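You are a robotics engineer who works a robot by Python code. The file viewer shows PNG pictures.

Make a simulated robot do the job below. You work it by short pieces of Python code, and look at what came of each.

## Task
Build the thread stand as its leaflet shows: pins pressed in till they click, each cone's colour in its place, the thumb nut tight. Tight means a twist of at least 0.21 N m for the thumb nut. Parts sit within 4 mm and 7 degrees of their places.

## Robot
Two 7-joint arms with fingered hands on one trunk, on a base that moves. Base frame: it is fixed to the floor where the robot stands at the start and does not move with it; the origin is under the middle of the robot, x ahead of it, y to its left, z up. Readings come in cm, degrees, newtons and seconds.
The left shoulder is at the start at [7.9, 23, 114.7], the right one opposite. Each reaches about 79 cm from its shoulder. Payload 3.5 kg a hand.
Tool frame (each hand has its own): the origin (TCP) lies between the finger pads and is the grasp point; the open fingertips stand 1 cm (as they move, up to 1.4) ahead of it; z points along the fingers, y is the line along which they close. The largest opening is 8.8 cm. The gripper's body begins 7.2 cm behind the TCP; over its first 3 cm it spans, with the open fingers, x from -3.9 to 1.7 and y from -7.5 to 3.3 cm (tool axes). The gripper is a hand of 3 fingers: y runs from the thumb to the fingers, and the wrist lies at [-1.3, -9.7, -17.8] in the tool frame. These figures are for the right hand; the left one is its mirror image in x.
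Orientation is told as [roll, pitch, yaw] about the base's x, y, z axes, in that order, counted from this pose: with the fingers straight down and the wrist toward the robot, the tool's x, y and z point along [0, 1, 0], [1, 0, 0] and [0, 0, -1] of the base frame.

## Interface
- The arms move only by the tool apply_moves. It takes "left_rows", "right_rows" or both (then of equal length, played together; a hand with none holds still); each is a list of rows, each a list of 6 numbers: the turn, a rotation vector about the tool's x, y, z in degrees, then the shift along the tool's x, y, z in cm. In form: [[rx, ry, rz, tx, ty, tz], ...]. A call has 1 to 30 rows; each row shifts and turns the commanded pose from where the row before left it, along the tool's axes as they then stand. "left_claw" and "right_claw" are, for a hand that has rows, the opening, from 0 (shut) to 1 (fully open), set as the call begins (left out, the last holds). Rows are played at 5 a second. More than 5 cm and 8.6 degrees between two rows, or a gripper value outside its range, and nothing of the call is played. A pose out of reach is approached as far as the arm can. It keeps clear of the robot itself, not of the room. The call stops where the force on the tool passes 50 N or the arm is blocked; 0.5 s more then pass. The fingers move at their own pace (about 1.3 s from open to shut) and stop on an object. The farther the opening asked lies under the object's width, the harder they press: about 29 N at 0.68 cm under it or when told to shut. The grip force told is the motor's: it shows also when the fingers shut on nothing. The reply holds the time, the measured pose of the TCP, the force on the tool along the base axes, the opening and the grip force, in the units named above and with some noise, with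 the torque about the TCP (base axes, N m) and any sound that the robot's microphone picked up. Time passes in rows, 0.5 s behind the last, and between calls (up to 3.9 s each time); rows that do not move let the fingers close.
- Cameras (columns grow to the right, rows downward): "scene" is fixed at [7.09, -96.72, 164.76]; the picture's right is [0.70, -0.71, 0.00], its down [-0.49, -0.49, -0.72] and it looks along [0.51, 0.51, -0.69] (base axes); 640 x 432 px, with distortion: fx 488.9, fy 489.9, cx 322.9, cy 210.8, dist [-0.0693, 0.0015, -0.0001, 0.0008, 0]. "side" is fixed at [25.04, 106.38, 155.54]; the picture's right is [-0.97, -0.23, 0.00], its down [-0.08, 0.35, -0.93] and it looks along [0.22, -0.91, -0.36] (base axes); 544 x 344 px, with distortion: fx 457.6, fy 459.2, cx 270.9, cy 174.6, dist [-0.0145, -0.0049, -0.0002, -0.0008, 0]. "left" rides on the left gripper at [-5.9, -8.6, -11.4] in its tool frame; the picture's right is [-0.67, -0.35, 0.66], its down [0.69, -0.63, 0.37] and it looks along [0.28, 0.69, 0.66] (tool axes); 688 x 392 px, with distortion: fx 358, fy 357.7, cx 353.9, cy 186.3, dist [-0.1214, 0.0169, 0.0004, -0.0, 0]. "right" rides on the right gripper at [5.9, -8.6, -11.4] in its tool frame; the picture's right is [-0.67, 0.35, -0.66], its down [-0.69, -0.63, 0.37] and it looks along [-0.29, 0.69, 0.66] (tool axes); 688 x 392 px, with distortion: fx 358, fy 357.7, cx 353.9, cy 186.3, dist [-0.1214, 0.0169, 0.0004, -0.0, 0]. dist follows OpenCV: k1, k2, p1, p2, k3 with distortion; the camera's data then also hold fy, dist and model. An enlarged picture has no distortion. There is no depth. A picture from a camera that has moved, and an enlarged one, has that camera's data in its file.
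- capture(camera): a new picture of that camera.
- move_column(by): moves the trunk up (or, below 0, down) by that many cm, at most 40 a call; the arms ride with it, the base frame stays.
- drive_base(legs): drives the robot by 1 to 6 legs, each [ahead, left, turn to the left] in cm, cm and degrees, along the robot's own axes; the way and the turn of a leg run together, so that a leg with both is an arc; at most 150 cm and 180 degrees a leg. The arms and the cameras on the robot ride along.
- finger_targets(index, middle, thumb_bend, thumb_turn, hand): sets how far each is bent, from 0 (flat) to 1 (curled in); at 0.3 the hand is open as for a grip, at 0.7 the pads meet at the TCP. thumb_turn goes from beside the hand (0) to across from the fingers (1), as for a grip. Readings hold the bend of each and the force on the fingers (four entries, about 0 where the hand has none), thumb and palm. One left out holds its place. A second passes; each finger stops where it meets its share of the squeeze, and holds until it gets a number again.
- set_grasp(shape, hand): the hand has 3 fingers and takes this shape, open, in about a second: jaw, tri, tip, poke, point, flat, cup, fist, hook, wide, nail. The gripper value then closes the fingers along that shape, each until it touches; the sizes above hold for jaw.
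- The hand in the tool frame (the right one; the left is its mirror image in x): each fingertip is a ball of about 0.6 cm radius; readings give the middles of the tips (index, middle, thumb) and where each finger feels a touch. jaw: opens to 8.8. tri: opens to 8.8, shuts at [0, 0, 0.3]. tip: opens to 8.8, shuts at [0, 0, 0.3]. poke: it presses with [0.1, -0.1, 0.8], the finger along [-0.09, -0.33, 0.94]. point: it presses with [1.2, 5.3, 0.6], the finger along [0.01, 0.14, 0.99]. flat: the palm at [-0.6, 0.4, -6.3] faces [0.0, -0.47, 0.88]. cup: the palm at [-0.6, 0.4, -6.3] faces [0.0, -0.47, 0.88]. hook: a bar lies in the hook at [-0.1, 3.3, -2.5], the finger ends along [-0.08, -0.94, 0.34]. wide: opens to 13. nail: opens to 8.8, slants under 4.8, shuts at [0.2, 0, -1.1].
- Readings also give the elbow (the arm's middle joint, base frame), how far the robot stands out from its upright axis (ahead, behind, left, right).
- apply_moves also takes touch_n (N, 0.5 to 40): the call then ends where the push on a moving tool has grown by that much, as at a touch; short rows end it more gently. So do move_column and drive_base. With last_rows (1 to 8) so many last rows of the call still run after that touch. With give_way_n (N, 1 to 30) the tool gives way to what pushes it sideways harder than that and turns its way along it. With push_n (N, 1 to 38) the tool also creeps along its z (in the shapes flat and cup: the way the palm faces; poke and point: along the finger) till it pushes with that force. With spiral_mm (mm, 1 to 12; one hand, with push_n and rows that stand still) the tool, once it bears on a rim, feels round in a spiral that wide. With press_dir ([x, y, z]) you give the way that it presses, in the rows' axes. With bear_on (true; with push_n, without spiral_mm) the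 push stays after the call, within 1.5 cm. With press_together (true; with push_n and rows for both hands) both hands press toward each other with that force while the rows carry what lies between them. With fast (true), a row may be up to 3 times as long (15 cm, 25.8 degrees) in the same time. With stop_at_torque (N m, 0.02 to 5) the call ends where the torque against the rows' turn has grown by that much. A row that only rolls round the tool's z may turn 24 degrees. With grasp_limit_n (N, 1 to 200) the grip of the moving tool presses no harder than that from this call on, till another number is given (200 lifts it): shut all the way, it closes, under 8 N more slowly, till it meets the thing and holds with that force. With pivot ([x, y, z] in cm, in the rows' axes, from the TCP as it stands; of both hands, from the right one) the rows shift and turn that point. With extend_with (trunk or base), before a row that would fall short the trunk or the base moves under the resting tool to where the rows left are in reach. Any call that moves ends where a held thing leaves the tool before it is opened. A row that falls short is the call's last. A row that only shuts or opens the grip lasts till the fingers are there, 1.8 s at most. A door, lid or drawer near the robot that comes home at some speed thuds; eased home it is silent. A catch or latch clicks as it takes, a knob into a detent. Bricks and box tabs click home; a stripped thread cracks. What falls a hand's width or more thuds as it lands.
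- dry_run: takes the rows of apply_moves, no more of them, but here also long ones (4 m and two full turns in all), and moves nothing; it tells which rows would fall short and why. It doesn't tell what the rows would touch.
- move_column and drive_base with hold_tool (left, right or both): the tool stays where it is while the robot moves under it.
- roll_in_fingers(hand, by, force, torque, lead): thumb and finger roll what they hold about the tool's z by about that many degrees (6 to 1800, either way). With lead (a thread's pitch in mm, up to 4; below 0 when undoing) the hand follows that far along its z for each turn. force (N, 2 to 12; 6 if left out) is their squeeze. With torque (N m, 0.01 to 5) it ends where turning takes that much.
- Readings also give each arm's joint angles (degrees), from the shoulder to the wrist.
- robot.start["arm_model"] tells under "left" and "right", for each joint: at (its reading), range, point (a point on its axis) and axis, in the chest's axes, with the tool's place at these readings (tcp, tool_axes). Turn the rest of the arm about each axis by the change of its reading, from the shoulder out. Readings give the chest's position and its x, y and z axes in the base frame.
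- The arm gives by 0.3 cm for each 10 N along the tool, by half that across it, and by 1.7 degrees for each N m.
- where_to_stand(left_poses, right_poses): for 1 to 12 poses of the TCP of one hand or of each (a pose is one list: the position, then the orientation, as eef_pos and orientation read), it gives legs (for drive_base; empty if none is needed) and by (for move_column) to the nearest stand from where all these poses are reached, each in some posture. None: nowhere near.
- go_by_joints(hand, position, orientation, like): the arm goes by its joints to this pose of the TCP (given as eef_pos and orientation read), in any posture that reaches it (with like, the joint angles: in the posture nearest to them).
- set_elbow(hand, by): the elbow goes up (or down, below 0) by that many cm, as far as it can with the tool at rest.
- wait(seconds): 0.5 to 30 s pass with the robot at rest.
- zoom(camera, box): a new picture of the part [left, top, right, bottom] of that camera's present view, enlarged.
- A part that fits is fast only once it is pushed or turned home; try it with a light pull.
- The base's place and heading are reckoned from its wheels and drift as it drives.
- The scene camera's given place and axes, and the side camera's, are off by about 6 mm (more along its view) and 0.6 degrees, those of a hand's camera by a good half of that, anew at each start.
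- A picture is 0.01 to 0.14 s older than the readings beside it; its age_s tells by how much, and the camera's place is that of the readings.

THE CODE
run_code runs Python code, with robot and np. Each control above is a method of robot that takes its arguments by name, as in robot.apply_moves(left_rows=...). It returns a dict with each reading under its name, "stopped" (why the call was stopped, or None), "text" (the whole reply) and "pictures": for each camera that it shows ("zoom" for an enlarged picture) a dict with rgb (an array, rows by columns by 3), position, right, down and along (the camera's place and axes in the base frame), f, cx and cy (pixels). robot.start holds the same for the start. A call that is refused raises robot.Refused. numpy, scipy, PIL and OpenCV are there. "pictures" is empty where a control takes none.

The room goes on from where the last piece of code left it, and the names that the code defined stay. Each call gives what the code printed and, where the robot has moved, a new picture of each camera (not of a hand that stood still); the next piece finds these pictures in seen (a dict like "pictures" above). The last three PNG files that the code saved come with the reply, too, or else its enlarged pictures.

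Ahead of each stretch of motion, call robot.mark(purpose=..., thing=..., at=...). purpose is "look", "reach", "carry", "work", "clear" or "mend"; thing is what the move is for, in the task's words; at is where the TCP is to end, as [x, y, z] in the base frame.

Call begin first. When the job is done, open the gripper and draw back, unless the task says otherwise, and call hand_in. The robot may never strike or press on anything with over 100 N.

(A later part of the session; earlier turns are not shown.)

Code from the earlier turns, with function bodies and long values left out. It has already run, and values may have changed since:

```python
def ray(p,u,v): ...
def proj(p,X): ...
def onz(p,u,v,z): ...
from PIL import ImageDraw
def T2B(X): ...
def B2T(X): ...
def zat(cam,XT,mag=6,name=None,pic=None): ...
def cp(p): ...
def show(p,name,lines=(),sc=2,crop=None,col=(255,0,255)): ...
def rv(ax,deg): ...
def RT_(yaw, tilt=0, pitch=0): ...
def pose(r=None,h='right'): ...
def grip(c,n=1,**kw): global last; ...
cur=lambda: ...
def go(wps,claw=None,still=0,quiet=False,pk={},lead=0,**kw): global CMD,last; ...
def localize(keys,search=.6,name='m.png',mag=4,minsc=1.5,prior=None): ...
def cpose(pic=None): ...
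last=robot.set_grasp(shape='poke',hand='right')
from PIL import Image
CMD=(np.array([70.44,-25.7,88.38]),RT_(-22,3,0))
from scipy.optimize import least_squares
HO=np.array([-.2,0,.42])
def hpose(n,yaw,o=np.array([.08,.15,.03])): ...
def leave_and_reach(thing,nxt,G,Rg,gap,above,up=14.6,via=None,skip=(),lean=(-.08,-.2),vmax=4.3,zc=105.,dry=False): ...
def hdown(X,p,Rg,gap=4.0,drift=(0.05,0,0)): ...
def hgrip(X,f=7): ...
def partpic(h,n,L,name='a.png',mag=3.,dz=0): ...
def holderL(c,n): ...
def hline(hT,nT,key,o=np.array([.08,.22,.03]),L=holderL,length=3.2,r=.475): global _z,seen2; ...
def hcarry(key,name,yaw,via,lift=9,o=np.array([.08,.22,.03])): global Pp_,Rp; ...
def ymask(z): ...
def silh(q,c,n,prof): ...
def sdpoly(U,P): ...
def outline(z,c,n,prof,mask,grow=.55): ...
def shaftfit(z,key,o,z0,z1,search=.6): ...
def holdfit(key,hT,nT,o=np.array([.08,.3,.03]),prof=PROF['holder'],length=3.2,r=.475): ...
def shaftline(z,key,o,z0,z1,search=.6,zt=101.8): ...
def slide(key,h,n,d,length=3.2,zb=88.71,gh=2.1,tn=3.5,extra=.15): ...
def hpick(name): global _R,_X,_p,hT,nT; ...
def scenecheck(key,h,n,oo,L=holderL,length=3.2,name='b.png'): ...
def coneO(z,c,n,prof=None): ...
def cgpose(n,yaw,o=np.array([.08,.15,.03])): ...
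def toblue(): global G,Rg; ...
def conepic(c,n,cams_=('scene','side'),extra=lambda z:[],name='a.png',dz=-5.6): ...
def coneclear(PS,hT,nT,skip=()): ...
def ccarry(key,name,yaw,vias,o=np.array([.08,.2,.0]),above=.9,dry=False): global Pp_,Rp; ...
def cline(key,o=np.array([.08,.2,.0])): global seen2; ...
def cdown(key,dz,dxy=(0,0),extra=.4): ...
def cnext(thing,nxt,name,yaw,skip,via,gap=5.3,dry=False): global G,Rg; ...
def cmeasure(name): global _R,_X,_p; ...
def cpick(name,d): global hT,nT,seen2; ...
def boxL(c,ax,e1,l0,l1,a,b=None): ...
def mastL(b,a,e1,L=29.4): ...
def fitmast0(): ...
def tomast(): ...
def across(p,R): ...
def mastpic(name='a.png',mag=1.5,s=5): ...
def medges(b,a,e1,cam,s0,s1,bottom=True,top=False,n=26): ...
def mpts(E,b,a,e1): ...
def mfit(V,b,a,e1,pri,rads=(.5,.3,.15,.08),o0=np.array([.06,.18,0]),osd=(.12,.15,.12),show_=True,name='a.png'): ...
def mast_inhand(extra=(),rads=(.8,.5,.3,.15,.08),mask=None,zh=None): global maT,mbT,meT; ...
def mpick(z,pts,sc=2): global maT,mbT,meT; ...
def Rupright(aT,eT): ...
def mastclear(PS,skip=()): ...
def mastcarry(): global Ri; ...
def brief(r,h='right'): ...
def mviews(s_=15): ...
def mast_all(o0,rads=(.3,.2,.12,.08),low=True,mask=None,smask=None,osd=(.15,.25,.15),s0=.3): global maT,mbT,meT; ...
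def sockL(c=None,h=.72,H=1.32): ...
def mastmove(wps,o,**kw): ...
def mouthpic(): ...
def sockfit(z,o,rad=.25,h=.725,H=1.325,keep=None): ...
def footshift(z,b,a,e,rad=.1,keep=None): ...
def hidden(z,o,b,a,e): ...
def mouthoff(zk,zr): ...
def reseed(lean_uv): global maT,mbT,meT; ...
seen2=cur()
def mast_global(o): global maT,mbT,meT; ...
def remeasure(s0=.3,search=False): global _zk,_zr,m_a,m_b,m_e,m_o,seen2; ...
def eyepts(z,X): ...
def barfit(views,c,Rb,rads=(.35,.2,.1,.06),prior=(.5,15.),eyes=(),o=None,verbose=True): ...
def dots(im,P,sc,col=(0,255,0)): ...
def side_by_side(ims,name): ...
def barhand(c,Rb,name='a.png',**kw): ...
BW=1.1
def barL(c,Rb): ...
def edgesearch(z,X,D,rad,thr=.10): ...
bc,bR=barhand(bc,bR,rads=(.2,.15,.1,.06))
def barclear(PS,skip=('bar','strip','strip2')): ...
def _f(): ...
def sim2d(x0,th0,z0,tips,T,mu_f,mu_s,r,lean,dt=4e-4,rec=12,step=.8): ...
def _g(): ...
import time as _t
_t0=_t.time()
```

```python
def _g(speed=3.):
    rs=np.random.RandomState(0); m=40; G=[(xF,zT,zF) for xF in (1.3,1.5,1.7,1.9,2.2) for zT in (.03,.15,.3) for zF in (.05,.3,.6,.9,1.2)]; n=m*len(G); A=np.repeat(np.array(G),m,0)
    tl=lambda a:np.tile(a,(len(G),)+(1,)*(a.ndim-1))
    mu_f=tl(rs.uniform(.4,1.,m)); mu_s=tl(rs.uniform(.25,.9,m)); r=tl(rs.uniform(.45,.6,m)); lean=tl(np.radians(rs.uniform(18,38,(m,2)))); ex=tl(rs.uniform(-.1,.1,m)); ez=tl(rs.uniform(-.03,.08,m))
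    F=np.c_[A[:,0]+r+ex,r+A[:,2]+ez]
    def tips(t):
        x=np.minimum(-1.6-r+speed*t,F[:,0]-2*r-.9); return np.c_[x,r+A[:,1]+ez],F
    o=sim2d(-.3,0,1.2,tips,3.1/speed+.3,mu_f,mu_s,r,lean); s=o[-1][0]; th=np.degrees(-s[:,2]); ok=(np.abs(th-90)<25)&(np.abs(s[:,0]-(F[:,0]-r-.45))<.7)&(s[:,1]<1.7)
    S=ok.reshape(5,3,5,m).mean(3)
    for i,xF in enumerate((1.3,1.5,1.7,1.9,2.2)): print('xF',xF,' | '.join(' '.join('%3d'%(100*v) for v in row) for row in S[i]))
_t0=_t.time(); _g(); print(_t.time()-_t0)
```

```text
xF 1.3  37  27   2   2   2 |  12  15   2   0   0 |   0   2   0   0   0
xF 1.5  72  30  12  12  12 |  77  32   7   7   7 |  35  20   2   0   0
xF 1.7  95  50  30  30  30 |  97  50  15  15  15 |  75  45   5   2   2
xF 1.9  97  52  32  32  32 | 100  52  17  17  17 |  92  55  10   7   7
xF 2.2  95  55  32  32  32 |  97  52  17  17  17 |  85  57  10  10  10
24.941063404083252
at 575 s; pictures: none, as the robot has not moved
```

```python
def _g(speed,xF=1.95,draw=False):
    rs=np.random.RandomState(1); n=200
    mu_f=rs.uniform(.4,1.2,n); mu_s=rs.uniform(.25,.9,n); r=rs.uniform(.42,.6,n); lean=np.radians(rs.uniform(15,40,(n,2))); ex=rs.uniform(-.2,.2,n); zT=rs.uniform(0.02,.25,n); zF=rs.uniform(-.02,.08,n)
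    F=np.c_[xF+r+ex,r+zF]
    def tips(t):
        x=np.minimum(-1.6-r+speed*t,F[:,0]-2*r-.85); return np.c_[x,r+zT],F
    o=sim2d(-.3,0,1.2,tips,3.0/speed+.3,mu_f,mu_s,r,lean,rec=11); s=o[-1][0]; th=np.degrees(-s[:,2]); ok=(np.abs(th-90)<25)&(np.abs(s[:,0]-(F[:,0]-r-.45))<.7)&(s[:,1]<1.7)
    print('speed',speed,'ok',ok.mean(),'th',np.percentile(th[ok],[5,50,95]).round(),'z',np.percentile(s[ok,1],[5,50,95]).round(2))
    for i in np.where(~ok)[0][:6]: print('   bad mu_f %.2f mu_s %.2f r %.2f zT %.2f ex %.2f'%(mu_f[i],mu_s[i],r[i],zT[i],ex[i]),np.degrees(lean[i]).round(),'->',th[i].round(),s[i,:2].round(2))
    if draw:
        ids=list(np.where(ok)[0][:3])+list(np.where(~ok)[0][:3]); im=Image.new('RGB',(125*len(o),100*len(ids)),'white'); d=ImageDraw.Draw(im); S=19
        for a,i in enumerate(ids):
            for b,(s_,T_,F_,_) in enumerate(o):
                M=lambda x,z:(125*b+55+x*S,100*a+90-z*S); c_,s2=np.cos(s_[i,2]),np.sin(s_[i,2])
                d.line([M(-2.8,.8),M(0,.8),M(0,0),M(3.5,0)],fill='brown'); d.polygon([M(s_[i,0]+x*c_-z*s2,s_[i,1]+x*s2+z*c_) for x,z in((1.1,.4),(1.1,-.4),(-1.1,-.4),(-1.1,.4))],fill='gray')
                for P_,sg,l in((T_[i],-1,lean[i,0]),(F_[i],1,lean[i,1])):
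                    for k in range(4): x,z=P_[0]+sg*k*.55*np.sin(l),P_[1]+k*.55*np.cos(l); d.ellipse([M(x-r[i],z+r[i]),M(x+r[i],z-r[i])],outline='blue')
        im.save('a.png')
for _s in (1.,2.,3.4,6.): _g(_s,draw=_s==3.4)
```

```text
speed 1.0 ok 0.985 th [ 69.  90. 100.] z [1.07 1.08 1.13]
   bad mu_f 0.40 mu_s 0.85 r 0.43 zT 0.24 ex 0.10 [20. 38.] -> 119.0 [1.89 1.08]
   bad mu_f 1.16 mu_s 0.50 r 0.52 zT 0.04 ex 0.15 [39. 31.] -> 57.0 [1.34 1.17]
   bad mu_f 1.19 mu_s 0.27 r 0.57 zT 0.05 ex -0.02 [25. 35.] -> 42.0 [1.46 1.01]
speed 2.0 ok 0.97 th [ 71.  90. 105.] z [1.07 1.08 1.12]
   bad mu_f 0.40 mu_s 0.85 r 0.43 zT 0.24 ex 0.10 [20. 38.] -> 116.0 [1.88 1.11]
   bad mu_f 1.16 mu_s 0.50 r 0.52 zT 0.04 ex 0.15 [39. 31.] -> 61.0 [1.37 1.11]
   bad mu_f 0.84 mu_s 0.35 r 0.44 zT 0.25 ex 0.00 [31. 18.] -> 64.0 [1.23 1.32]
   bad mu_f 0.86 mu_s 0.34 r 0.42 zT 0.24 ex -0.16 [27. 34.] -> 64.0 [1.05 1.46]
   bad mu_f 1.19 mu_s 0.27 r 0.57 zT 0.05 ex -0.02 [25. 35.] -> 41.0 [1.47 1.01]
   bad mu_f 0.70 mu_s 0.37 r 0.48 zT 0.13 ex 0.15 [23. 29.] -> 115.0 [1.92 1.11]
speed 3.4 ok 0.955 th [ 72.  90. 111.] z [1.07 1.08 1.13]
   bad mu_f 0.40 mu_s 0.85 r 0.43 zT 0.24 ex 0.10 [20. 38.] -> 120.0 [1.89 1.07]
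   bad mu_f 1.04 mu_s 0.36 r 0.45 zT 0.11 ex 0.00 [17. 38.] -> 42.0 [1.45 0.95]
   bad mu_f 0.63 mu_s 0.69 r 0.45 zT 0.13 ex 0.16 [23. 37.] -> 118.0 [1.9  1.03]
   bad mu_f 1.16 mu_s 0.50 r 0.52 zT 0.04 ex 0.15 [39. 31.] -> 58.0 [1.34 1.16]
   bad mu_f 0.49 mu_s 0.59 r 0.51 zT 0.25 ex 0.04 [25. 39.] -> 115.0 [1.78 1.12]
   bad mu_f 1.14 mu_s 0.39 r 0.45 zT 0.16 ex -0.12 [28. 37.] -> 65.0 [1.08 1.43]
speed 6.0 ok 0.905 th [ 72.  91. 111.] z [1.07 1.08 1.13]
   bad mu_f 0.40 mu_s 0.85 r 0.43 zT 0.24 ex 0.10 [20. 38.] -> 121.0 [1.88 1.05]
   bad mu_f 0.68 mu_s 0.61 r 0.47 zT 0.25 ex -0.07 [18. 39.] -> 115.0 [1.69 1.11]
   bad mu_f 0.72 mu_s 0.85 r 0.43 zT 0.11 ex -0.19 [19. 20.] -> 41.0 [1.23 0.95]
   bad mu_f 1.04 mu_s 0.36 r 0.45 zT 0.11 ex 0.00 [17. 38.] -> 44.0 [1.48 0.97]
   bad mu_f 1.07 mu_s 0.64 r 0.43 zT 0.15 ex -0.15 [33. 40.] -> 64.0 [1.06 1.23]
   bad mu_f 0.76 mu_s 0.65 r 0.58 zT 0.18 ex 0.05 [15. 34.] -> 118.0 [1.71 1.06]
at 575 s; pictures: a.png
```

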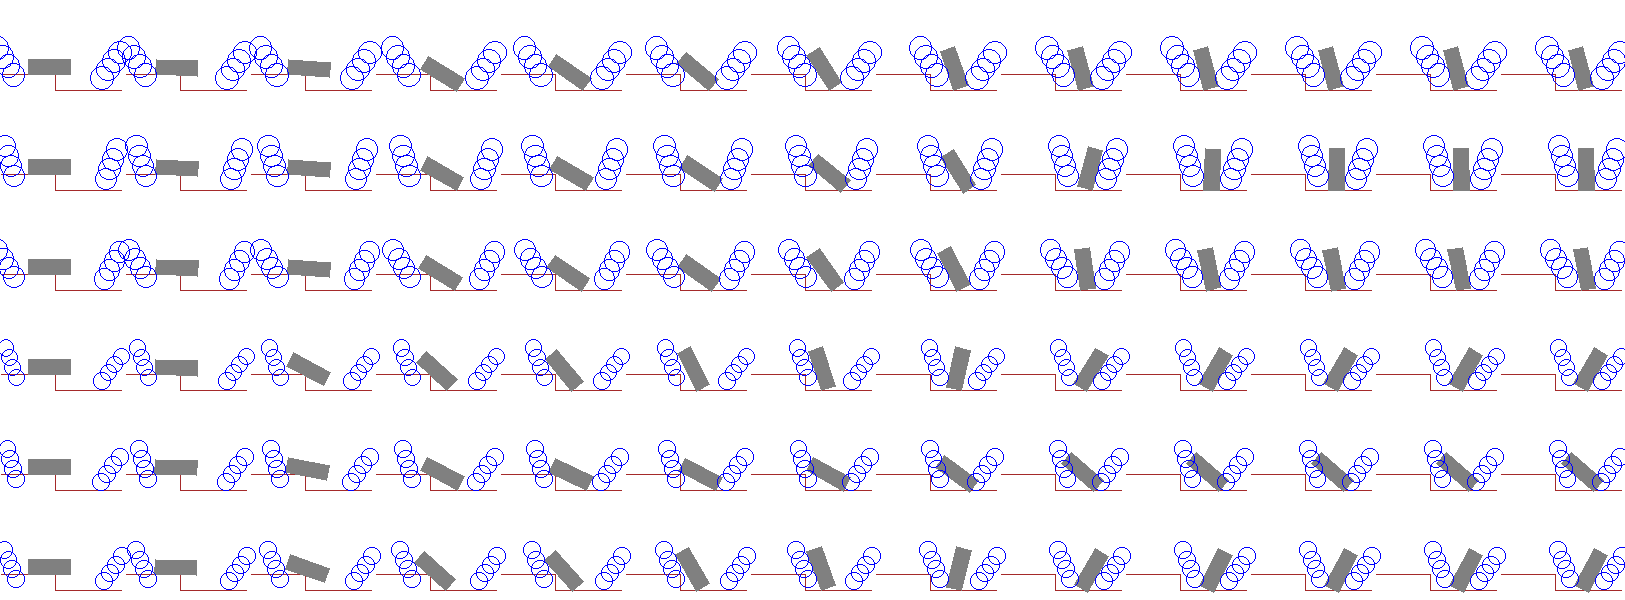

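```python
def _g(speed):
    rs=np.random.RandomState(1); m=60; G=[(g,xc) for g in (2.5,2.8,3.1,3.4) for xc in (.3,.6,.9,1.2,1.5,1.8)]; n=m*len(G); A=np.repeat(np.array(G),m,0); tl=lambda a:np.tile(a,(len(G),)+(1,)*(a.ndim-1))
    mu_f=tl(rs.uniform(.4,1.1,m)); mu_s=tl(rs.uniform(.25,.9,m)); r=tl(rs.uniform(.45,.6,m)); lean=tl(np.radians(rs.uniform(15,38,(m,2)))); ex=tl(rs.uniform(-.15,.15,m)); zT=tl(rs.uniform(0.02,.22,m)); zF=tl(rs.uniform(-.02,.08,m))
    def tips(t):
        c=np.minimum(-.3+1.6*t,A[:,1]+ex); g=np.clip(A[:,0]-speed*max(t-1.6,0),.85,9); return np.c_[c-g/2-r,r+zT],np.c_[c+g/2+r,r+zF]
    o=sim2d(-.3,0,1.2,tips,1.9+2.6/speed,mu_f,mu_s,r,lean); s=o[-1][0]; th=np.degrees(-s[:,2]); ok=(np.abs(th-90)<31)&(np.abs(s[:,0]-A[:,1])<.7)&(s[:,1]<1.7)
    print('closing',speed); print((ok.reshape(4,6,m).mean(2)*100).round())
for _s in (2.,6.8): _g(_s)
```

```text
closing 2.0
[[ 73.  97.  97.  95.  92.  92.]
 [ 63.  97.  98.  92.  90.  88.]
 [ 68.  97. 100.  93.  90.  88.]
 [ 68.  97.  98.  93.  90.  90.]]
closing 6.8
[[65. 97. 95. 92. 90. 88.]
 [55. 97. 90. 87. 85. 83.]
 [47. 97. 92. 88. 85. 83.]
 [50. 93. 93. 88. 87. 85.]]
at 575 s; pictures: none, as the robot has not moved
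```

```python
def flatfit(c,yaw,zoomspec=((6.5,2.),(-6,2.5)),segs=None,rads=(.4,.2,.1,.06),name='a.png'):
    """bar lying level: u, v and yaw as the hand camera's own data place it"""
    segs=segs or [((BW,2,0),(BW,13.3,0)),((-BW,.8,0),(-BW,13.3,0)),((-.9,13.5,0),(.9,13.5,0)),((BW,-13.3,0),(BW,-9,0)),((-BW,-13.3,0),(-BW,-9,0))]
    c=np.array(c,float); Rb=rv([0,0,1],yaw); Z=[zat('right',c+Rb@[0,l,0],m,pic=seen2) for l,m in zoomspec]
    X=np.vstack([np.linspace(a,b,max(int(np.linalg.norm(np.subtract(b,a))*4),8)) for a,b in segs]); D=np.vstack([np.tile(np.subtract(b,a)/np.linalg.norm(np.subtract(b,a)),(max(int(np.linalg.norm(np.subtract(b,a))*4),8),1)) for a,b in segs])
    c0=c.copy()
    for rad in rads:
        Rb=rv([0,0,1],yaw); ob=[]
        for z in Z:
            U,N,sc,ok=edgesearch(z,c+X@Rb.T,D@Rb.T,rad); ob.append((cp(z),X[ok],U[ok],N[ok],sc[ok]))
        f=lambda x:np.r_[np.concatenate([((proj(q,T2B(c+[x[0],x[1],0]+X_@rv([0,0,1],yaw+x[2]).T))-U)*N).sum(1)/sc/.02 for q,X_,U,N,sc in ob if len(X_)]),(c[:2]+x[:2]-c0[:2])/.5]
        s=least_squares(f,np.zeros(3),loss='cauchy'); c=c+[s.x[0],s.x[1],0]; yaw+=s.x[2]
    Rb=rv([0,0,1],yaw); p,R=cpose(seen2['right']); print('bar',c,'yaw %.2f'%yaw,'res',np.median(np.abs(s.fun)).round(2),'in tool',R.T@(c-p),'cpose',p)
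    if name: side_by_side([dots(show(z,None,barL(c,Rb)[:8],sc=1.1),o[2],1.1) for z,o in zip(Z,ob)],name)
    return c,yaw
def _f():
    global CMD,fc,fy
    fc,fy=flatfit([60.88,-14.77,88.6],-7.3)
    CMD=pose(); p,R=cpose(seen2['right']); Rg=RT_(fy); tgt=fc+Rg@[.15,0,0]+[0,0,1.7]
    robot.mark(purpose='mend',thing='guide bar',at=list(map(float,T2B(fc-[0,0,.1]))))
    go([(tgt+[0,0,2.5],Rg,None,2.),(tgt,Rg,1.2)],claw=3.3/8.8,pk=dict(vmax=2.5))
_f()
```

```text
bar [ 60.84 -14.81  88.6 ] yaw -7.34 res 0.5 in tool [0.4  3.11 9.34] cpose [ 57.64 -15.19  97.91]
rows 7 miss [-0.07 -0.03 -0.15] [0.2 0.2 0.1]
t 576.7 stop None | T [ 60.79 -14.7   90.15] ori [ 0.2  0.2 -7.3] F [ 1.22 -0.3   0.4 ] M [0.01 0.01 0.02] gap 3.1 grip 0.0
   tips [[0.52, 2.23, 0.4], [-0.94, 2.31, 0.25], [0.04, -2.34, 0.24]] ff [0.0, 0.1, 0.1, 0.1, 0.0, 0.0] touch None
   q [52.1, 47.5, -64.4, 130.6, 66.4, -120.7, 132.4] meanF None
at 577 s; pictures: scene, right, side, a.png
```

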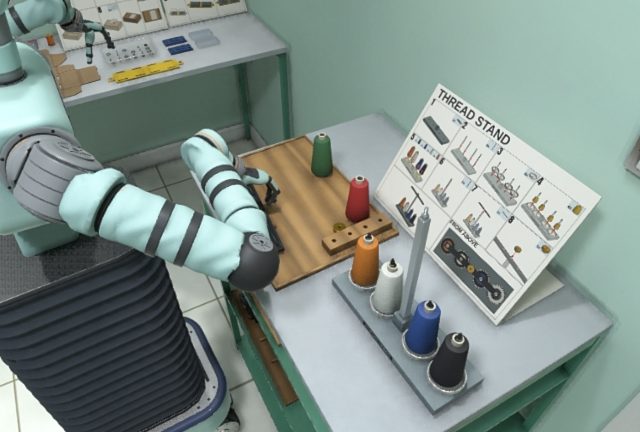

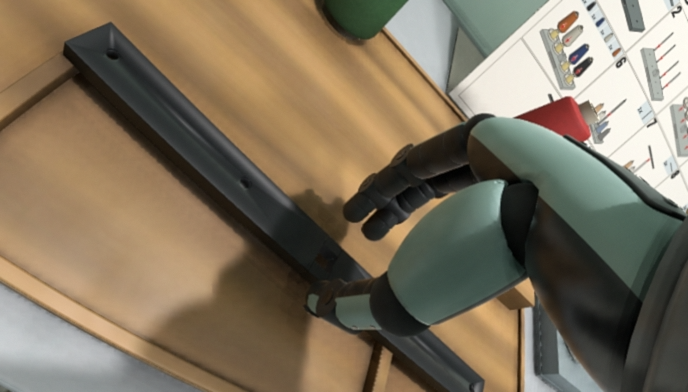

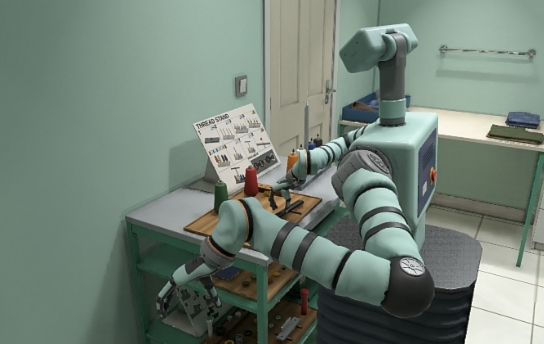

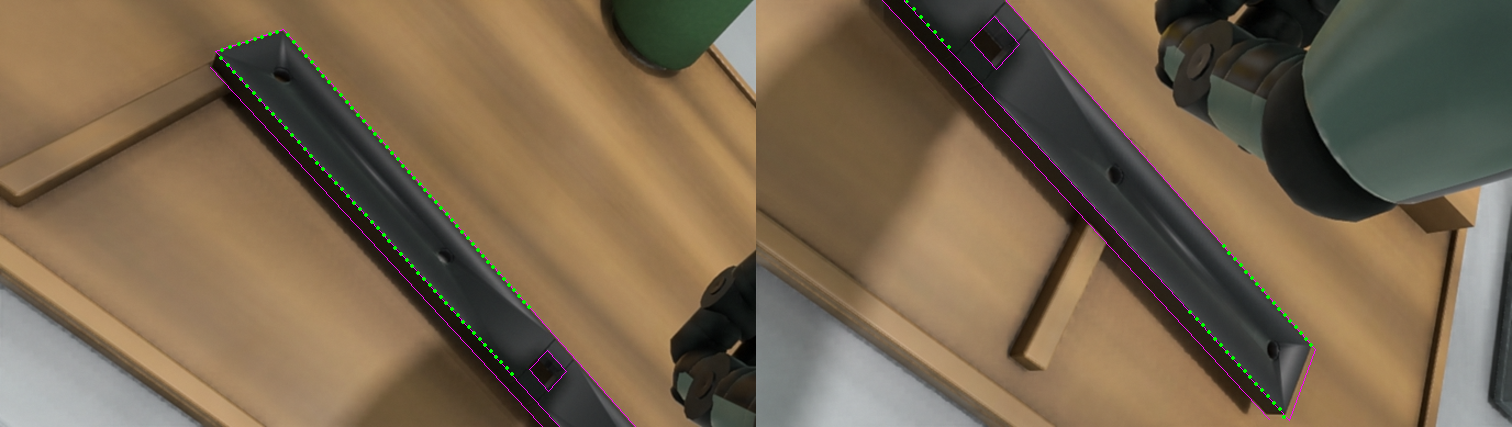

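```python
def _f():
    global seen2,fc,fy
    seen2=cur(); fc,fy=flatfit(fc,fy,zoomspec=((7.5,1.5),(-10,3)),rads=(.25,.15,.1,.06),name=None)
    p,R=cpose(seen2['right']); Rg=RT_(fy); tgt=fc+Rg@[.1,.08,0]+[0,0,-.12]
    go([(CMD[0]+tgt-p+[0,0,.05],CMD[1],.7)],touch_n=3.,quiet=True)
    seen2=cur(); fc,fy=flatfit(fc,fy,zoomspec=((7.5,1.5),(-10,3)),rads=(.25,.15,.1,.06))
_f()
```

```text
bar [ 60.81 -14.89  88.6 ] yaw -7.33 res 0.41 in tool [-0.15  0.06  1.64] cpose [ 60.78 -14.74  90.24]
rows 3 miss [-0.15  0.12  0.02] [0.2 0.1 0.1]
bar [ 60.82 -14.86  88.6 ] yaw -7.52 res 0.5 in tool [-0.18 -0.02 -0.13] cpose [ 60.86 -14.68  88.47]
at 578 s; pictures: scene, right, side, a.png
```

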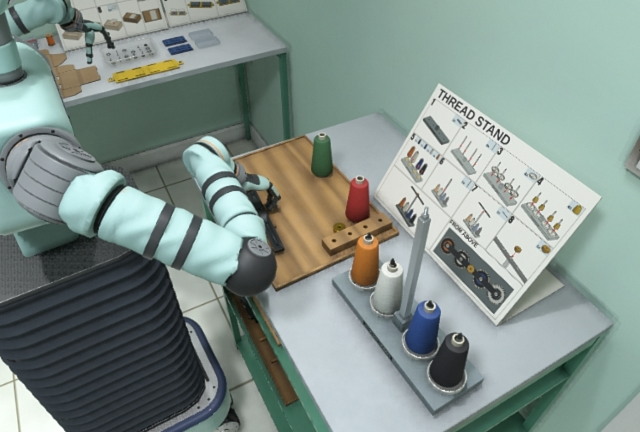

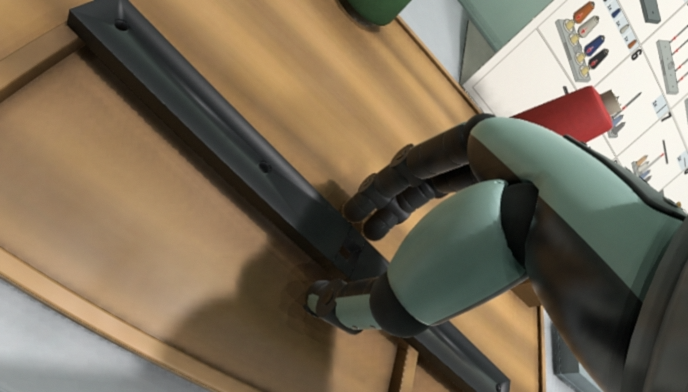

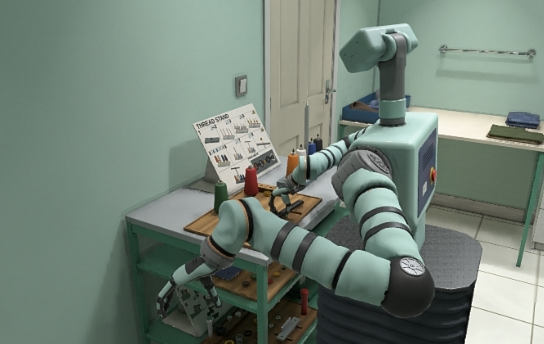

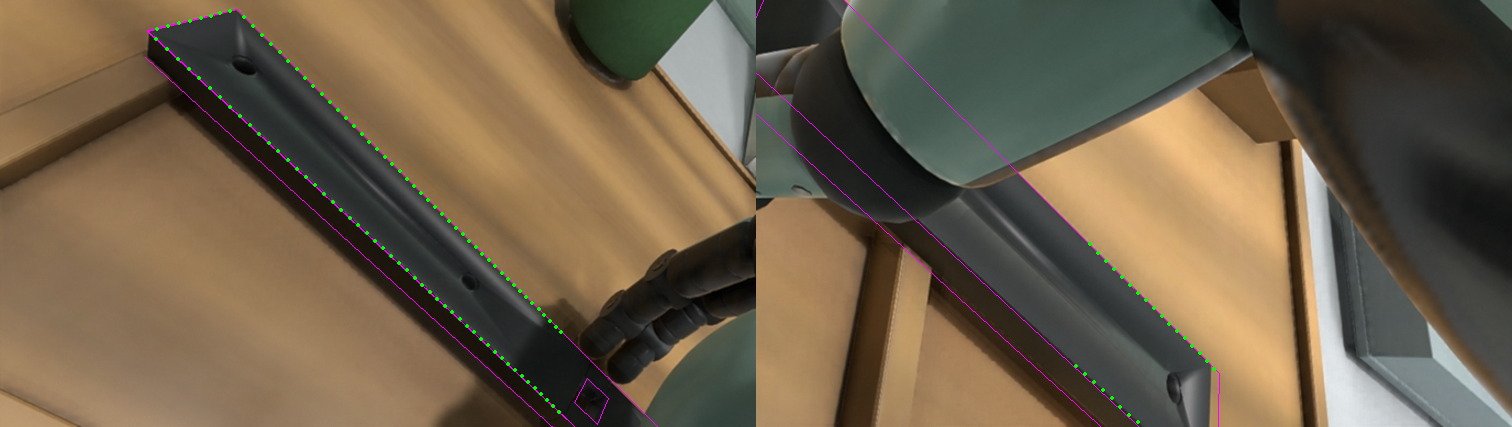

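```python
def _f():
    global seen2,fc,fy
    grip(0,1,grasp_limit_n=6.)
    seen2=cur(); fc,fy=flatfit(fc,fy,zoomspec=((7.5,1.5),(-10,3)),rads=(.25,.15,.1,.06))
_f()
```

```text
t 579.0 stop None | T [ 60.83 -14.61  88.59] ori [ 0.2  0.2 -7.3] F [ 0.34 -0.12  0.1 ] M [ 0.04  0.01 -0.05] gap 1.47 grip 5.9
   tips [[0.46, 1.36, 0.43], [-0.87, 1.57, 0.3], [-0.02, -1.72, 0.32]] ff [4.5, 1.0, 0.1, 0.0, 5.5, 0.1] touch [[0.55, 0.99, 0.35], [-0.95, 0.97, 0.26], [-0.07, -1.17, 0.38]]
   q [50.3, 46.9, -65.7, 128.9, 62.1, -117.8, 130.6] meanF [0.17 0.01 0.36]
bar [ 60.53 -14.83  88.6 ] yaw -7.10 res 0.53 in tool [-0.19 -0.31 -0.11] cpose [ 60.86 -14.68  88.49]
at 579 s; pictures: scene, right, side, a.png
```

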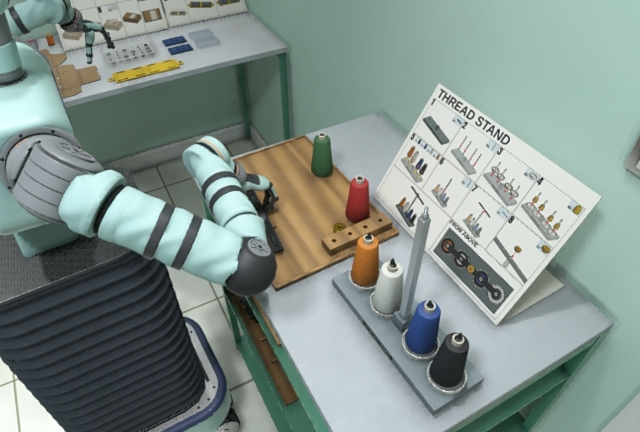

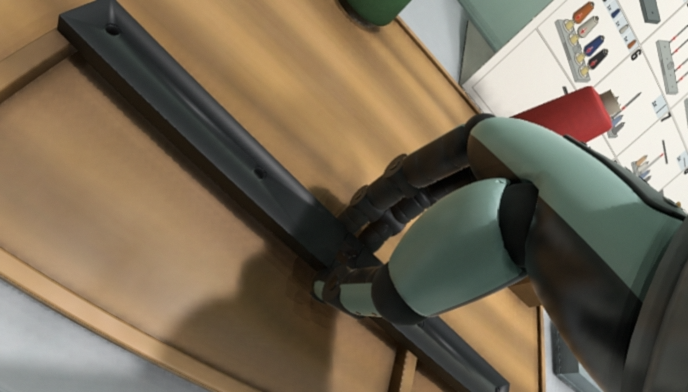

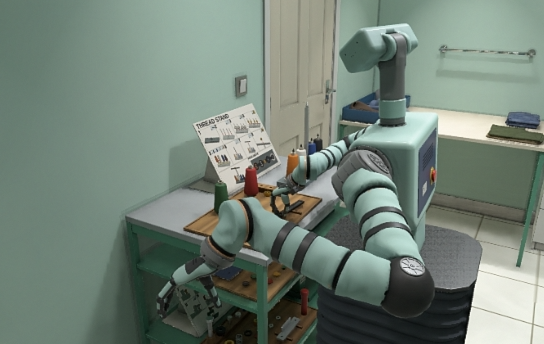

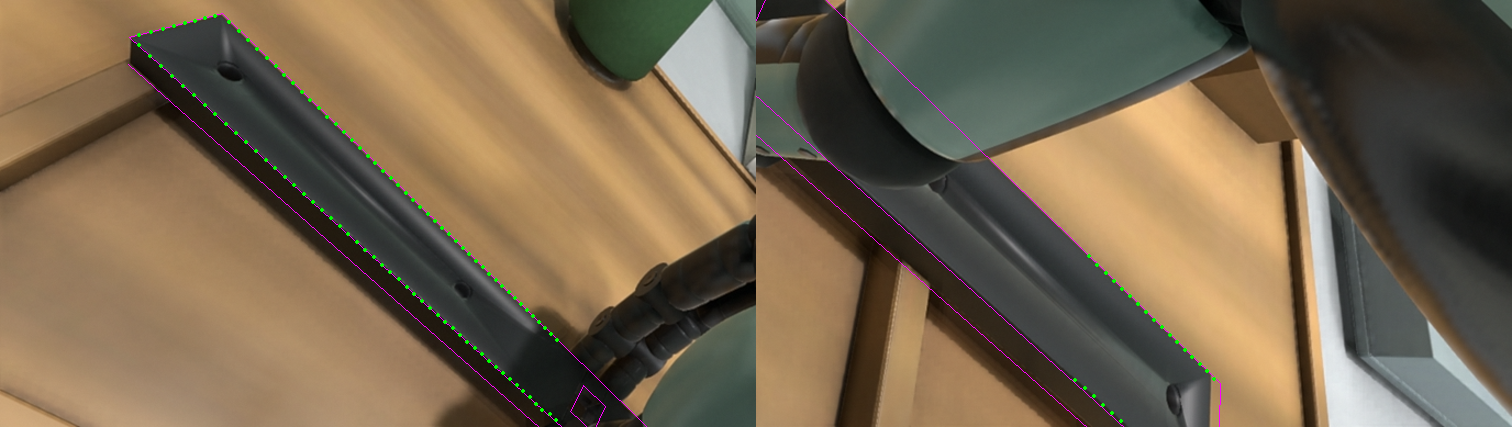

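```python
def _f():
    global seen2,fc,fy
    p,R=cpose(seen2['right']); dR=rv([0,0,1],-fy); Rn=dR@CMD[1]; pt=np.array([61.5,-12.15,fc[2]])-dR@(fc-p); d=pt-p
    go([(CMD[0]+[0,0,.45],CMD[1],.3,.2),(CMD[0]+d+[0,0,.45],Rn,.6,.3),(CMD[0]+d+[0,0,.1],Rn,.3)],pk=dict(vmax=.8,wmax=2.,acc=.3))
    seen2=cur(); p2,R2=cpose(seen2['right']); fc,fy=flatfit(p2+R2@R.T@(fc-p),0,zoomspec=((7.5,1.5),(-10,3)),rads=(.4,.25,.15,.1,.06))
_f()
```

```text
rows 8 miss [-0.04  0.07  0.05] [ 0.1  0.2 -0.3]
t 581.1 stop None | T [ 61.84 -11.9   88.71] ori [ 0.2  0.3 -0.5] F [0.65 0.28 0.7 ] M [ 0.04 -0.02 -0.02] gap 1.46 grip 5.8
   tips [[0.48, 1.42, 0.36], [-0.92, 1.51, 0.47], [0.02, -1.62, 0.29]] ff [5.1, 1.8, 0.0, 0.1, 6.9, 0.0] touch [[0.47, 1.05, 0.35], [-0.93, 0.99, 0.33], [-0.09, -1.23, 0.24]]
   q [52.7, 43.8, -66.0, 125.5, 60.5, -112.5, 122.2] meanF None
bar [ 61.56 -12.22  88.73] yaw 1.08 res 0.25 in tool [-0.32 -0.33 -0.11] cpose [ 61.89 -11.9   88.61]
at 581 s; pictures: scene, right, side, a.png
```

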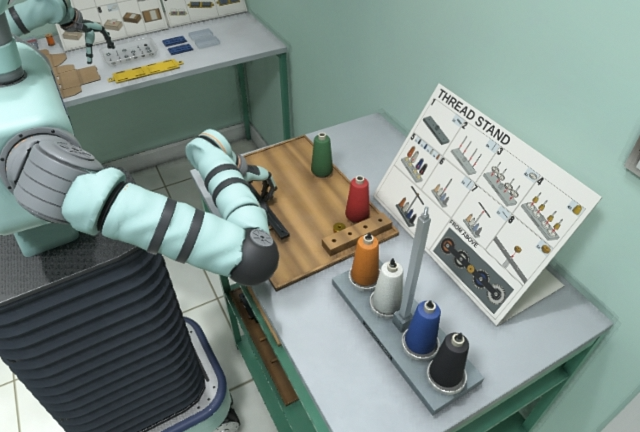

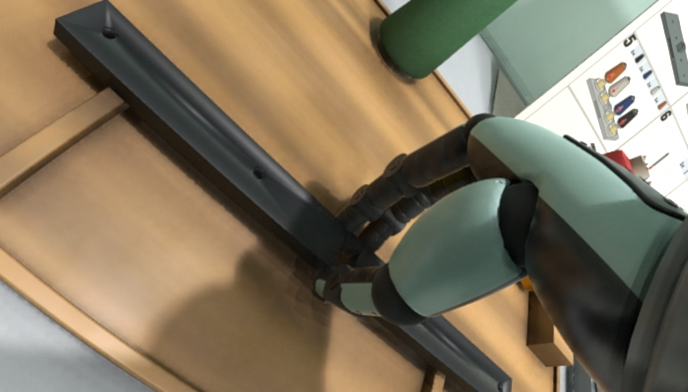

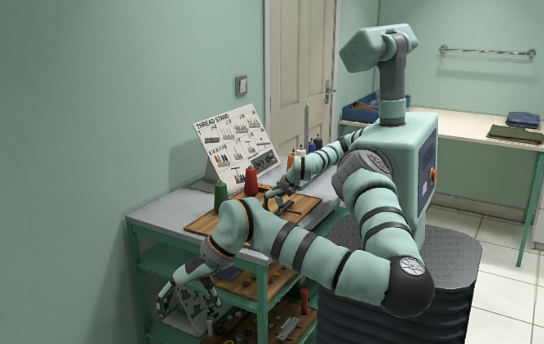

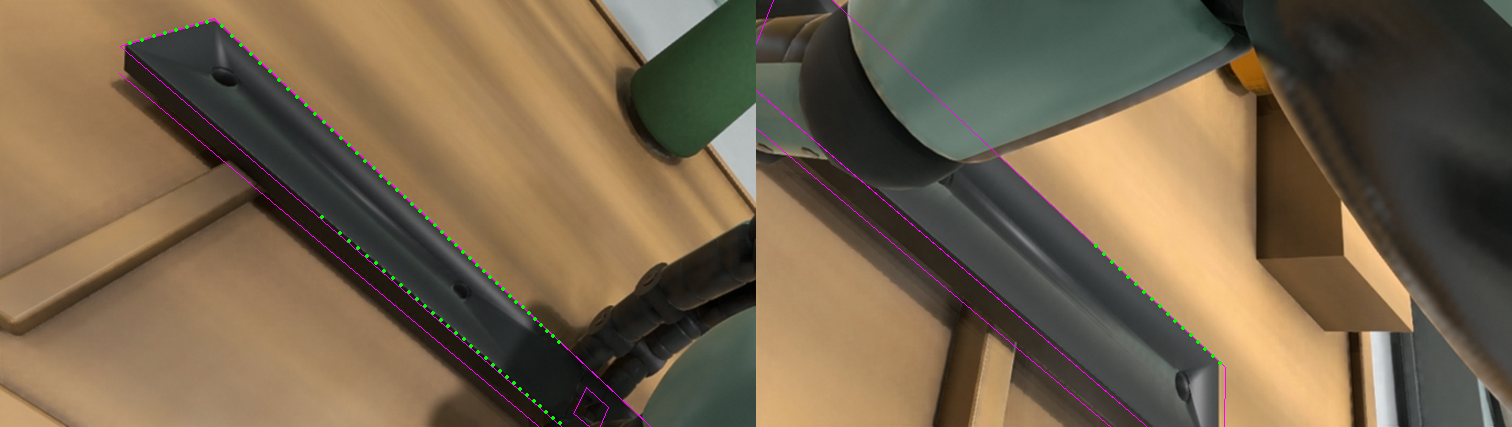

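```python
def stripoff():
    """true minus hand-camera frame, from strip 2's near end and sides"""
    z=zat('right',np.array([57.5,-1.62,87.8]),3,pic=seen2)
    segs=[((55.62,-1.3,87.78),(55.62,-1.95,87.78)),((56,-1.22,87.78),(59.5,-1.22,87.78)),((56,-2.02,87.78),(59.5,-2.02,87.78))]
    X=np.vstack([np.linspace(a,b,12) for a,b in segs]); D=np.vstack([np.tile(np.subtract(b,a)/np.linalg.norm(np.subtract(b,a)),(12,1)) for a,b in segs]); o=np.array([.13,.15,0])
    for rad in (.25,.15,.08):
        U,N,sc,ok=edgesearch(z,X-o,D,rad); s=least_squares(lambda x:(((proj(cp(z),T2B(X-[x[0],x[1],0]))-U)*N).sum(1)/sc/.02)[ok],o[:2],loss='cauchy'); o=np.r_[s.x,0]
    return o,dots(show(z,None,[np.array(s_)-o for s_ in segs],sc=1.1),U[ok],1.1)
def _f():
    global fc,fy
    o,i1=stripoff(); print('offset',o)
    fc,fy=flatfit([fc[0],fc[1],88.6],0.5,zoomspec=((7.5,1.5),(-10,3)),rads=(.25,.15,.1,.06))
    L=barL(fc+o,rv([0,0,1],fy))[:8]
    i2=show(zat('scene',fc+[0,-10,0],10,pic=seen2),None,L,sc=1.1); i3=show(zat('side',fc+[0,-8,0],9,pic=seen2),None,L,sc=1.3)
    side_by_side([i1,i2],'b.png'); i3.save('c.png'); print('true',fc+o)
_f()
```

```text
offset [-8144.74    -0.15     0.  ]
bar [ 61.69 -12.14  88.6 ] yaw 0.94 res 0.66 in tool [-0.24 -0.19  0.01] cpose [ 61.89 -11.9   88.61]
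true [-8083.04   -12.29    88.6 ]
at 581 s; pictures: a.png, b.png, c.png
```

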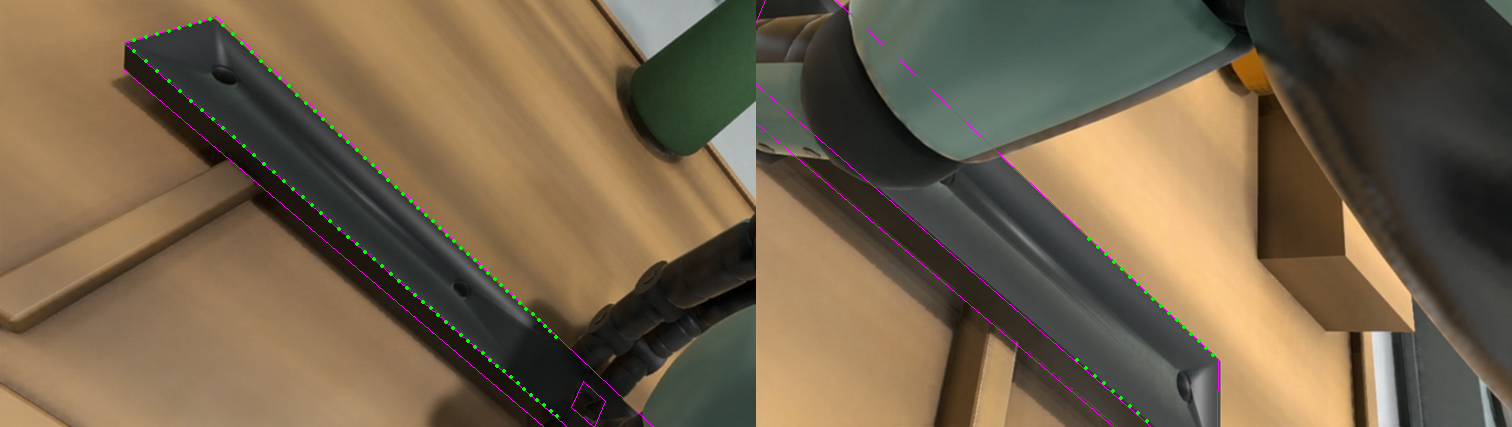

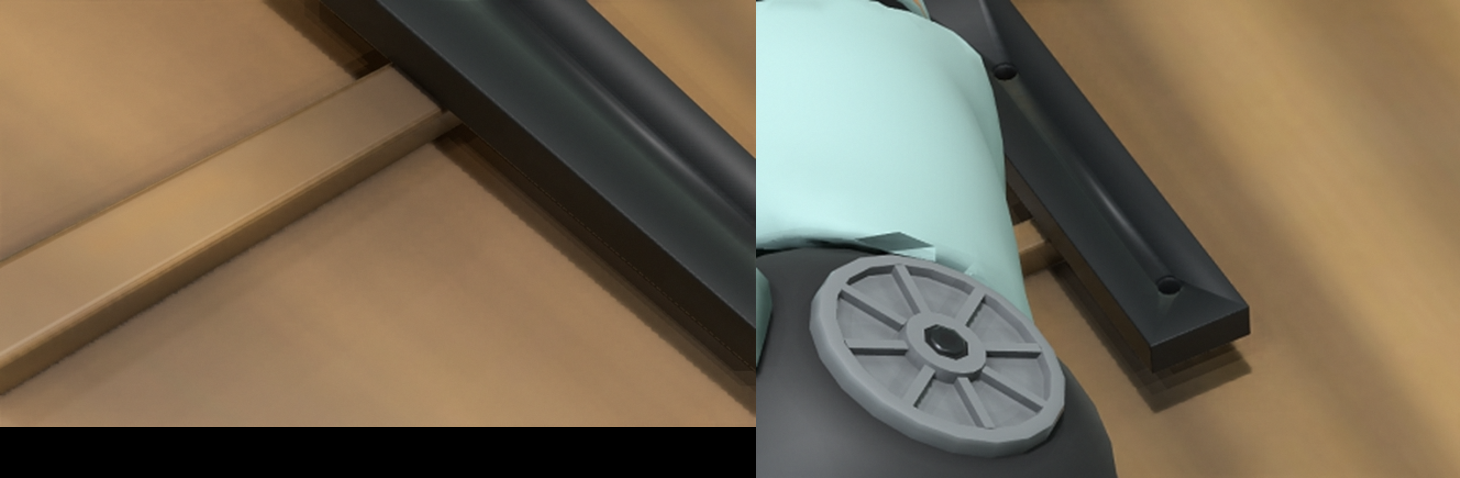

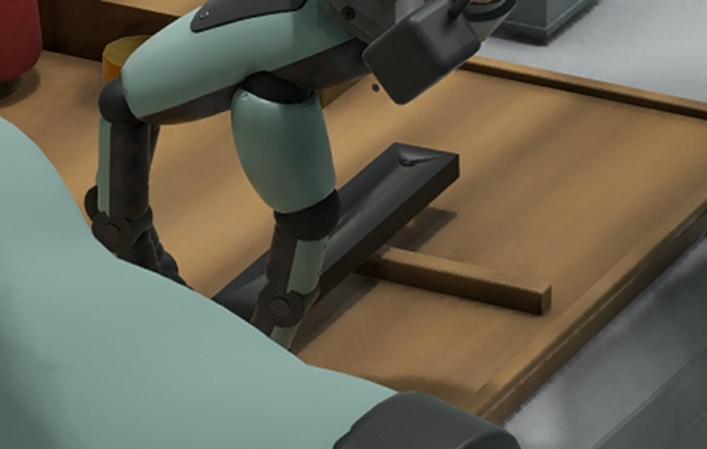

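```python
def tri2(obs):
    A=np.zeros((3,3)); b=np.zeros(3)
    for z,x,y,s in obs:
        o,d=ray(cp(z),(x+.5)/s-.5,(y+.5)/s-.5); d=d/np.linalg.norm(d); M=np.eye(3)-np.outer(d,d); A+=M; b+=M@o
    return B2T(np.linalg.solve(A,b))
def _f():
    z2=zat('scene',fc+[0,-10,0],10,pic=seen2); z3=zat('side',fc+[0,-8,0],9,pic=seen2)
    print('hole',tri2([(z2,1168-756,286,1.1),(z3,408,161,1.3)]))
    print('far corner',tri2([(z2,1249-756,307,1.1),(z3,398,143,1.3)]),'near corner',tri2([(z2,1152-756,347,1.1),(z3,459,153,1.3)]))
    P=lambda z,x,y,s,h:B2T(onz(cp(z),(x+.5)/s-.5,(y+.5)/s-.5,h))
    print(P(z2,1168-756,286,1.1,88.6),P(z2,1004-756,72,1.1,88.6),'strip near end',P(z3,551,285,1.3,87.8),P(z3,543,292,1.3,87.8))
    z1=zat('right',np.array([58,-2,88.]),1.6,pic=seen2); o=np.array([.1,.15,0])
    L=boxL(np.array([55.62,-1.62,87.4])-o,[1,0,0],[0,1,0],0,6.38,.4)+barL(fc,rv([0,0,1],fy))[:8]
    show(z1,'a.png',L,sc=2)
_f()
```

```text
hole [ 61.97 -24.18  88.87]
far corner [ 63.02 -25.47  88.79] near corner [ 60.92 -25.49  88.86]
[ 62.05 -23.95  88.6 ] [ 61.94 -16.82  88.6 ] strip near end [ 55.48 -20.43  87.8 ] [ 55.49 -19.89  87.8 ]
at 581 s; pictures: a.png
```

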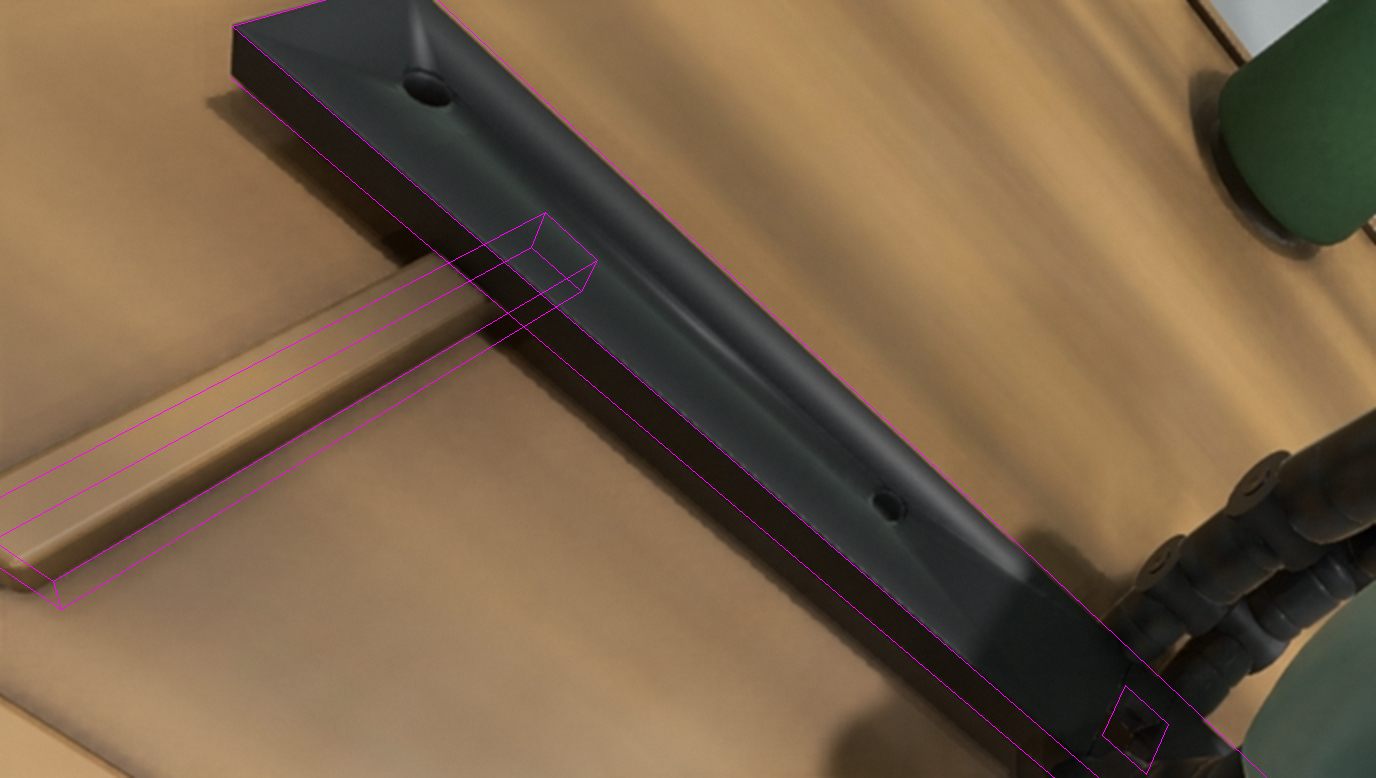

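```python
def _f():
    global seen2,fc,fy,CMD
    go([(CMD[0]+[-.03,0,-.2],rv([0,0,1],-.7)@CMD[1],.3)],quiet=True)
    p=CMD[0].copy()
    go([(p+[-.05,-2.0,-.1],RT_(0),.7,.5),(p+[-.05,-2.55,-.3],RT_(0),.4,.2),(p+[-.05,-2.55,-.85],RT_(0),.12)],claw=3.2/8.8,lead=2,touch_n=1.5)
    seen2=cur(); fc,fy=flatfit([fc[0],fc[1],88.6],0.3,zoomspec=((7.5,1.5),(-10,3)),rads=(.3,.15,.1,.06))
_f()
```

```text
rows 2 miss [-0.03 -0.09  0.09] [0.1 0.3 0. ]
rows 11 miss [ 0.08 -0.08  0.13] [ 0.1 -0.2 -0.2]
t 585.6 stop stopped in row 11 (right hand): the force on the tool changed by as much as was asked; the commanded pose now lies on the row's line, as far along as the tool got | T [ 61.86 -14.61  87.77] ori [ 0.1 -0.2 -0.2] F [0.59 0.88 1.  ] M [ 0.   -0.01 -0.01] gap 3.35 grip 0.0
   tips [[0.53, 2.21, 0.27], [-0.94, 2.16, 0.24], [0.05, -2.26, 0.18]] ff [0.0, 0.3, 0.0, 0.1, 0.0, 0.0] touch [None, [-0.59, 2.08, 0.98], None]
   q [49.9, 48.8, -65.7, 127.1, 56.3, -106.7, 118.1] meanF None
bar [ 61.57 -12.14  88.6 ] yaw 0.29 res 0.71 in tool [ 2.5  -0.34 -0.85] cpose [ 61.9  -14.64  87.75]
at 586 s; pictures: scene, right, side, a.png
```

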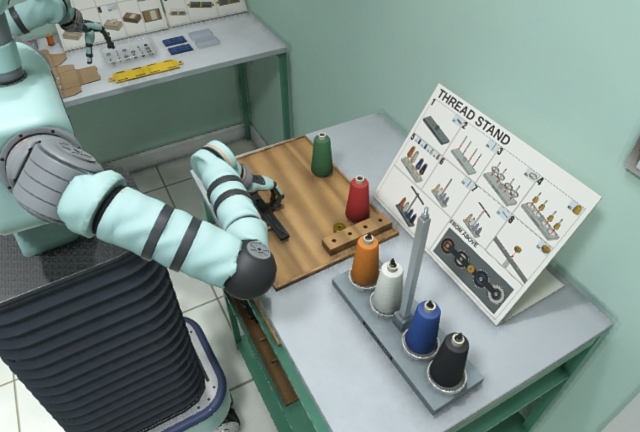

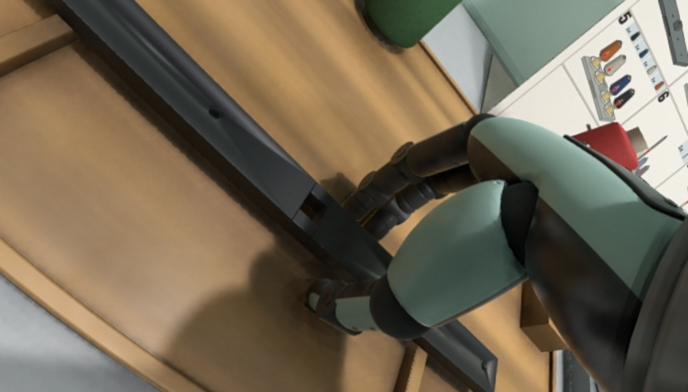

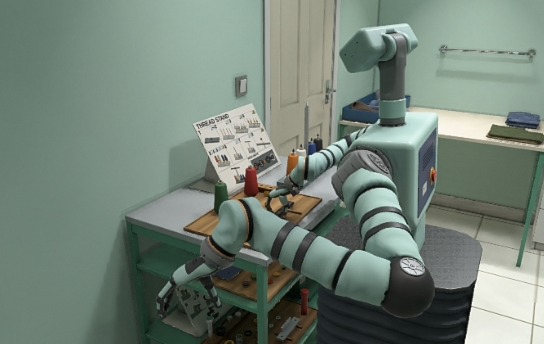

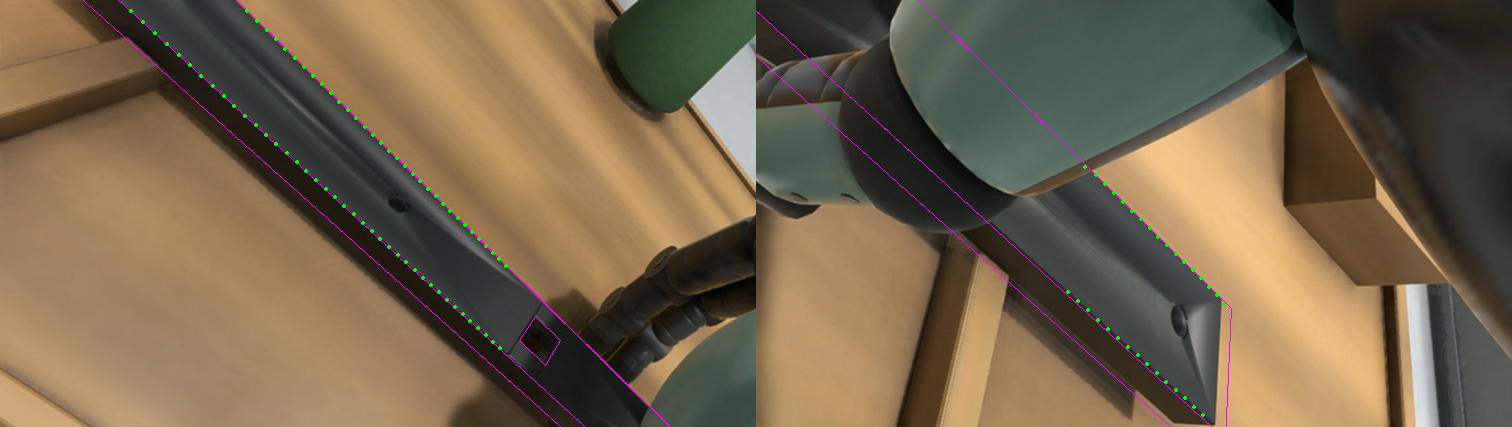

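```python
def _f():
    global seen2
    p,R=CMD
    go([(p+[1.0,0,.03],R,.25)],touch_n=8.)
    seen2=cur(); p,R=cpose(seen2['right']); print('cpose',p)
    i1=show(zat('right',p+[0,3,.3],2.5,pic=seen2),None,sc=1.1); i2=show(zat('scene',np.array([62.5,-23,87.8]),12,pic=seen2),None,sc=1.1); side_by_side([i1,i2],'a.png')
    show(zat('side',np.array([62.5,-20,87.8]),9,pic=seen2),'b.png',sc=1.6)
_f()
```

```text
rows 5 miss [-0.19  0.16  0.23] [0.1 0.1 0. ]
t 586.9 stop None | T [ 62.67 -14.45  88.03] ori [ 0.2 -0.1 -0.2] F [-1.36  0.05  0.9 ] M [ 0.    0.02 -0.01] gap 3.38 grip 0.1
   tips [[0.53, 2.21, 0.27], [-0.93, 2.17, 0.42], [0.05, -2.26, 0.18]] ff [0.0, 0.1, 0.0, 0.1, 0.0, 0.1] touch None
   q [50.6, 48.6, -65.2, 125.6, 56.7, -105.5, 116.7] meanF None
cpose [ 62.78 -14.4   87.9 ]
at 587 s; pictures: scene, right, side, a.png, b.png
```

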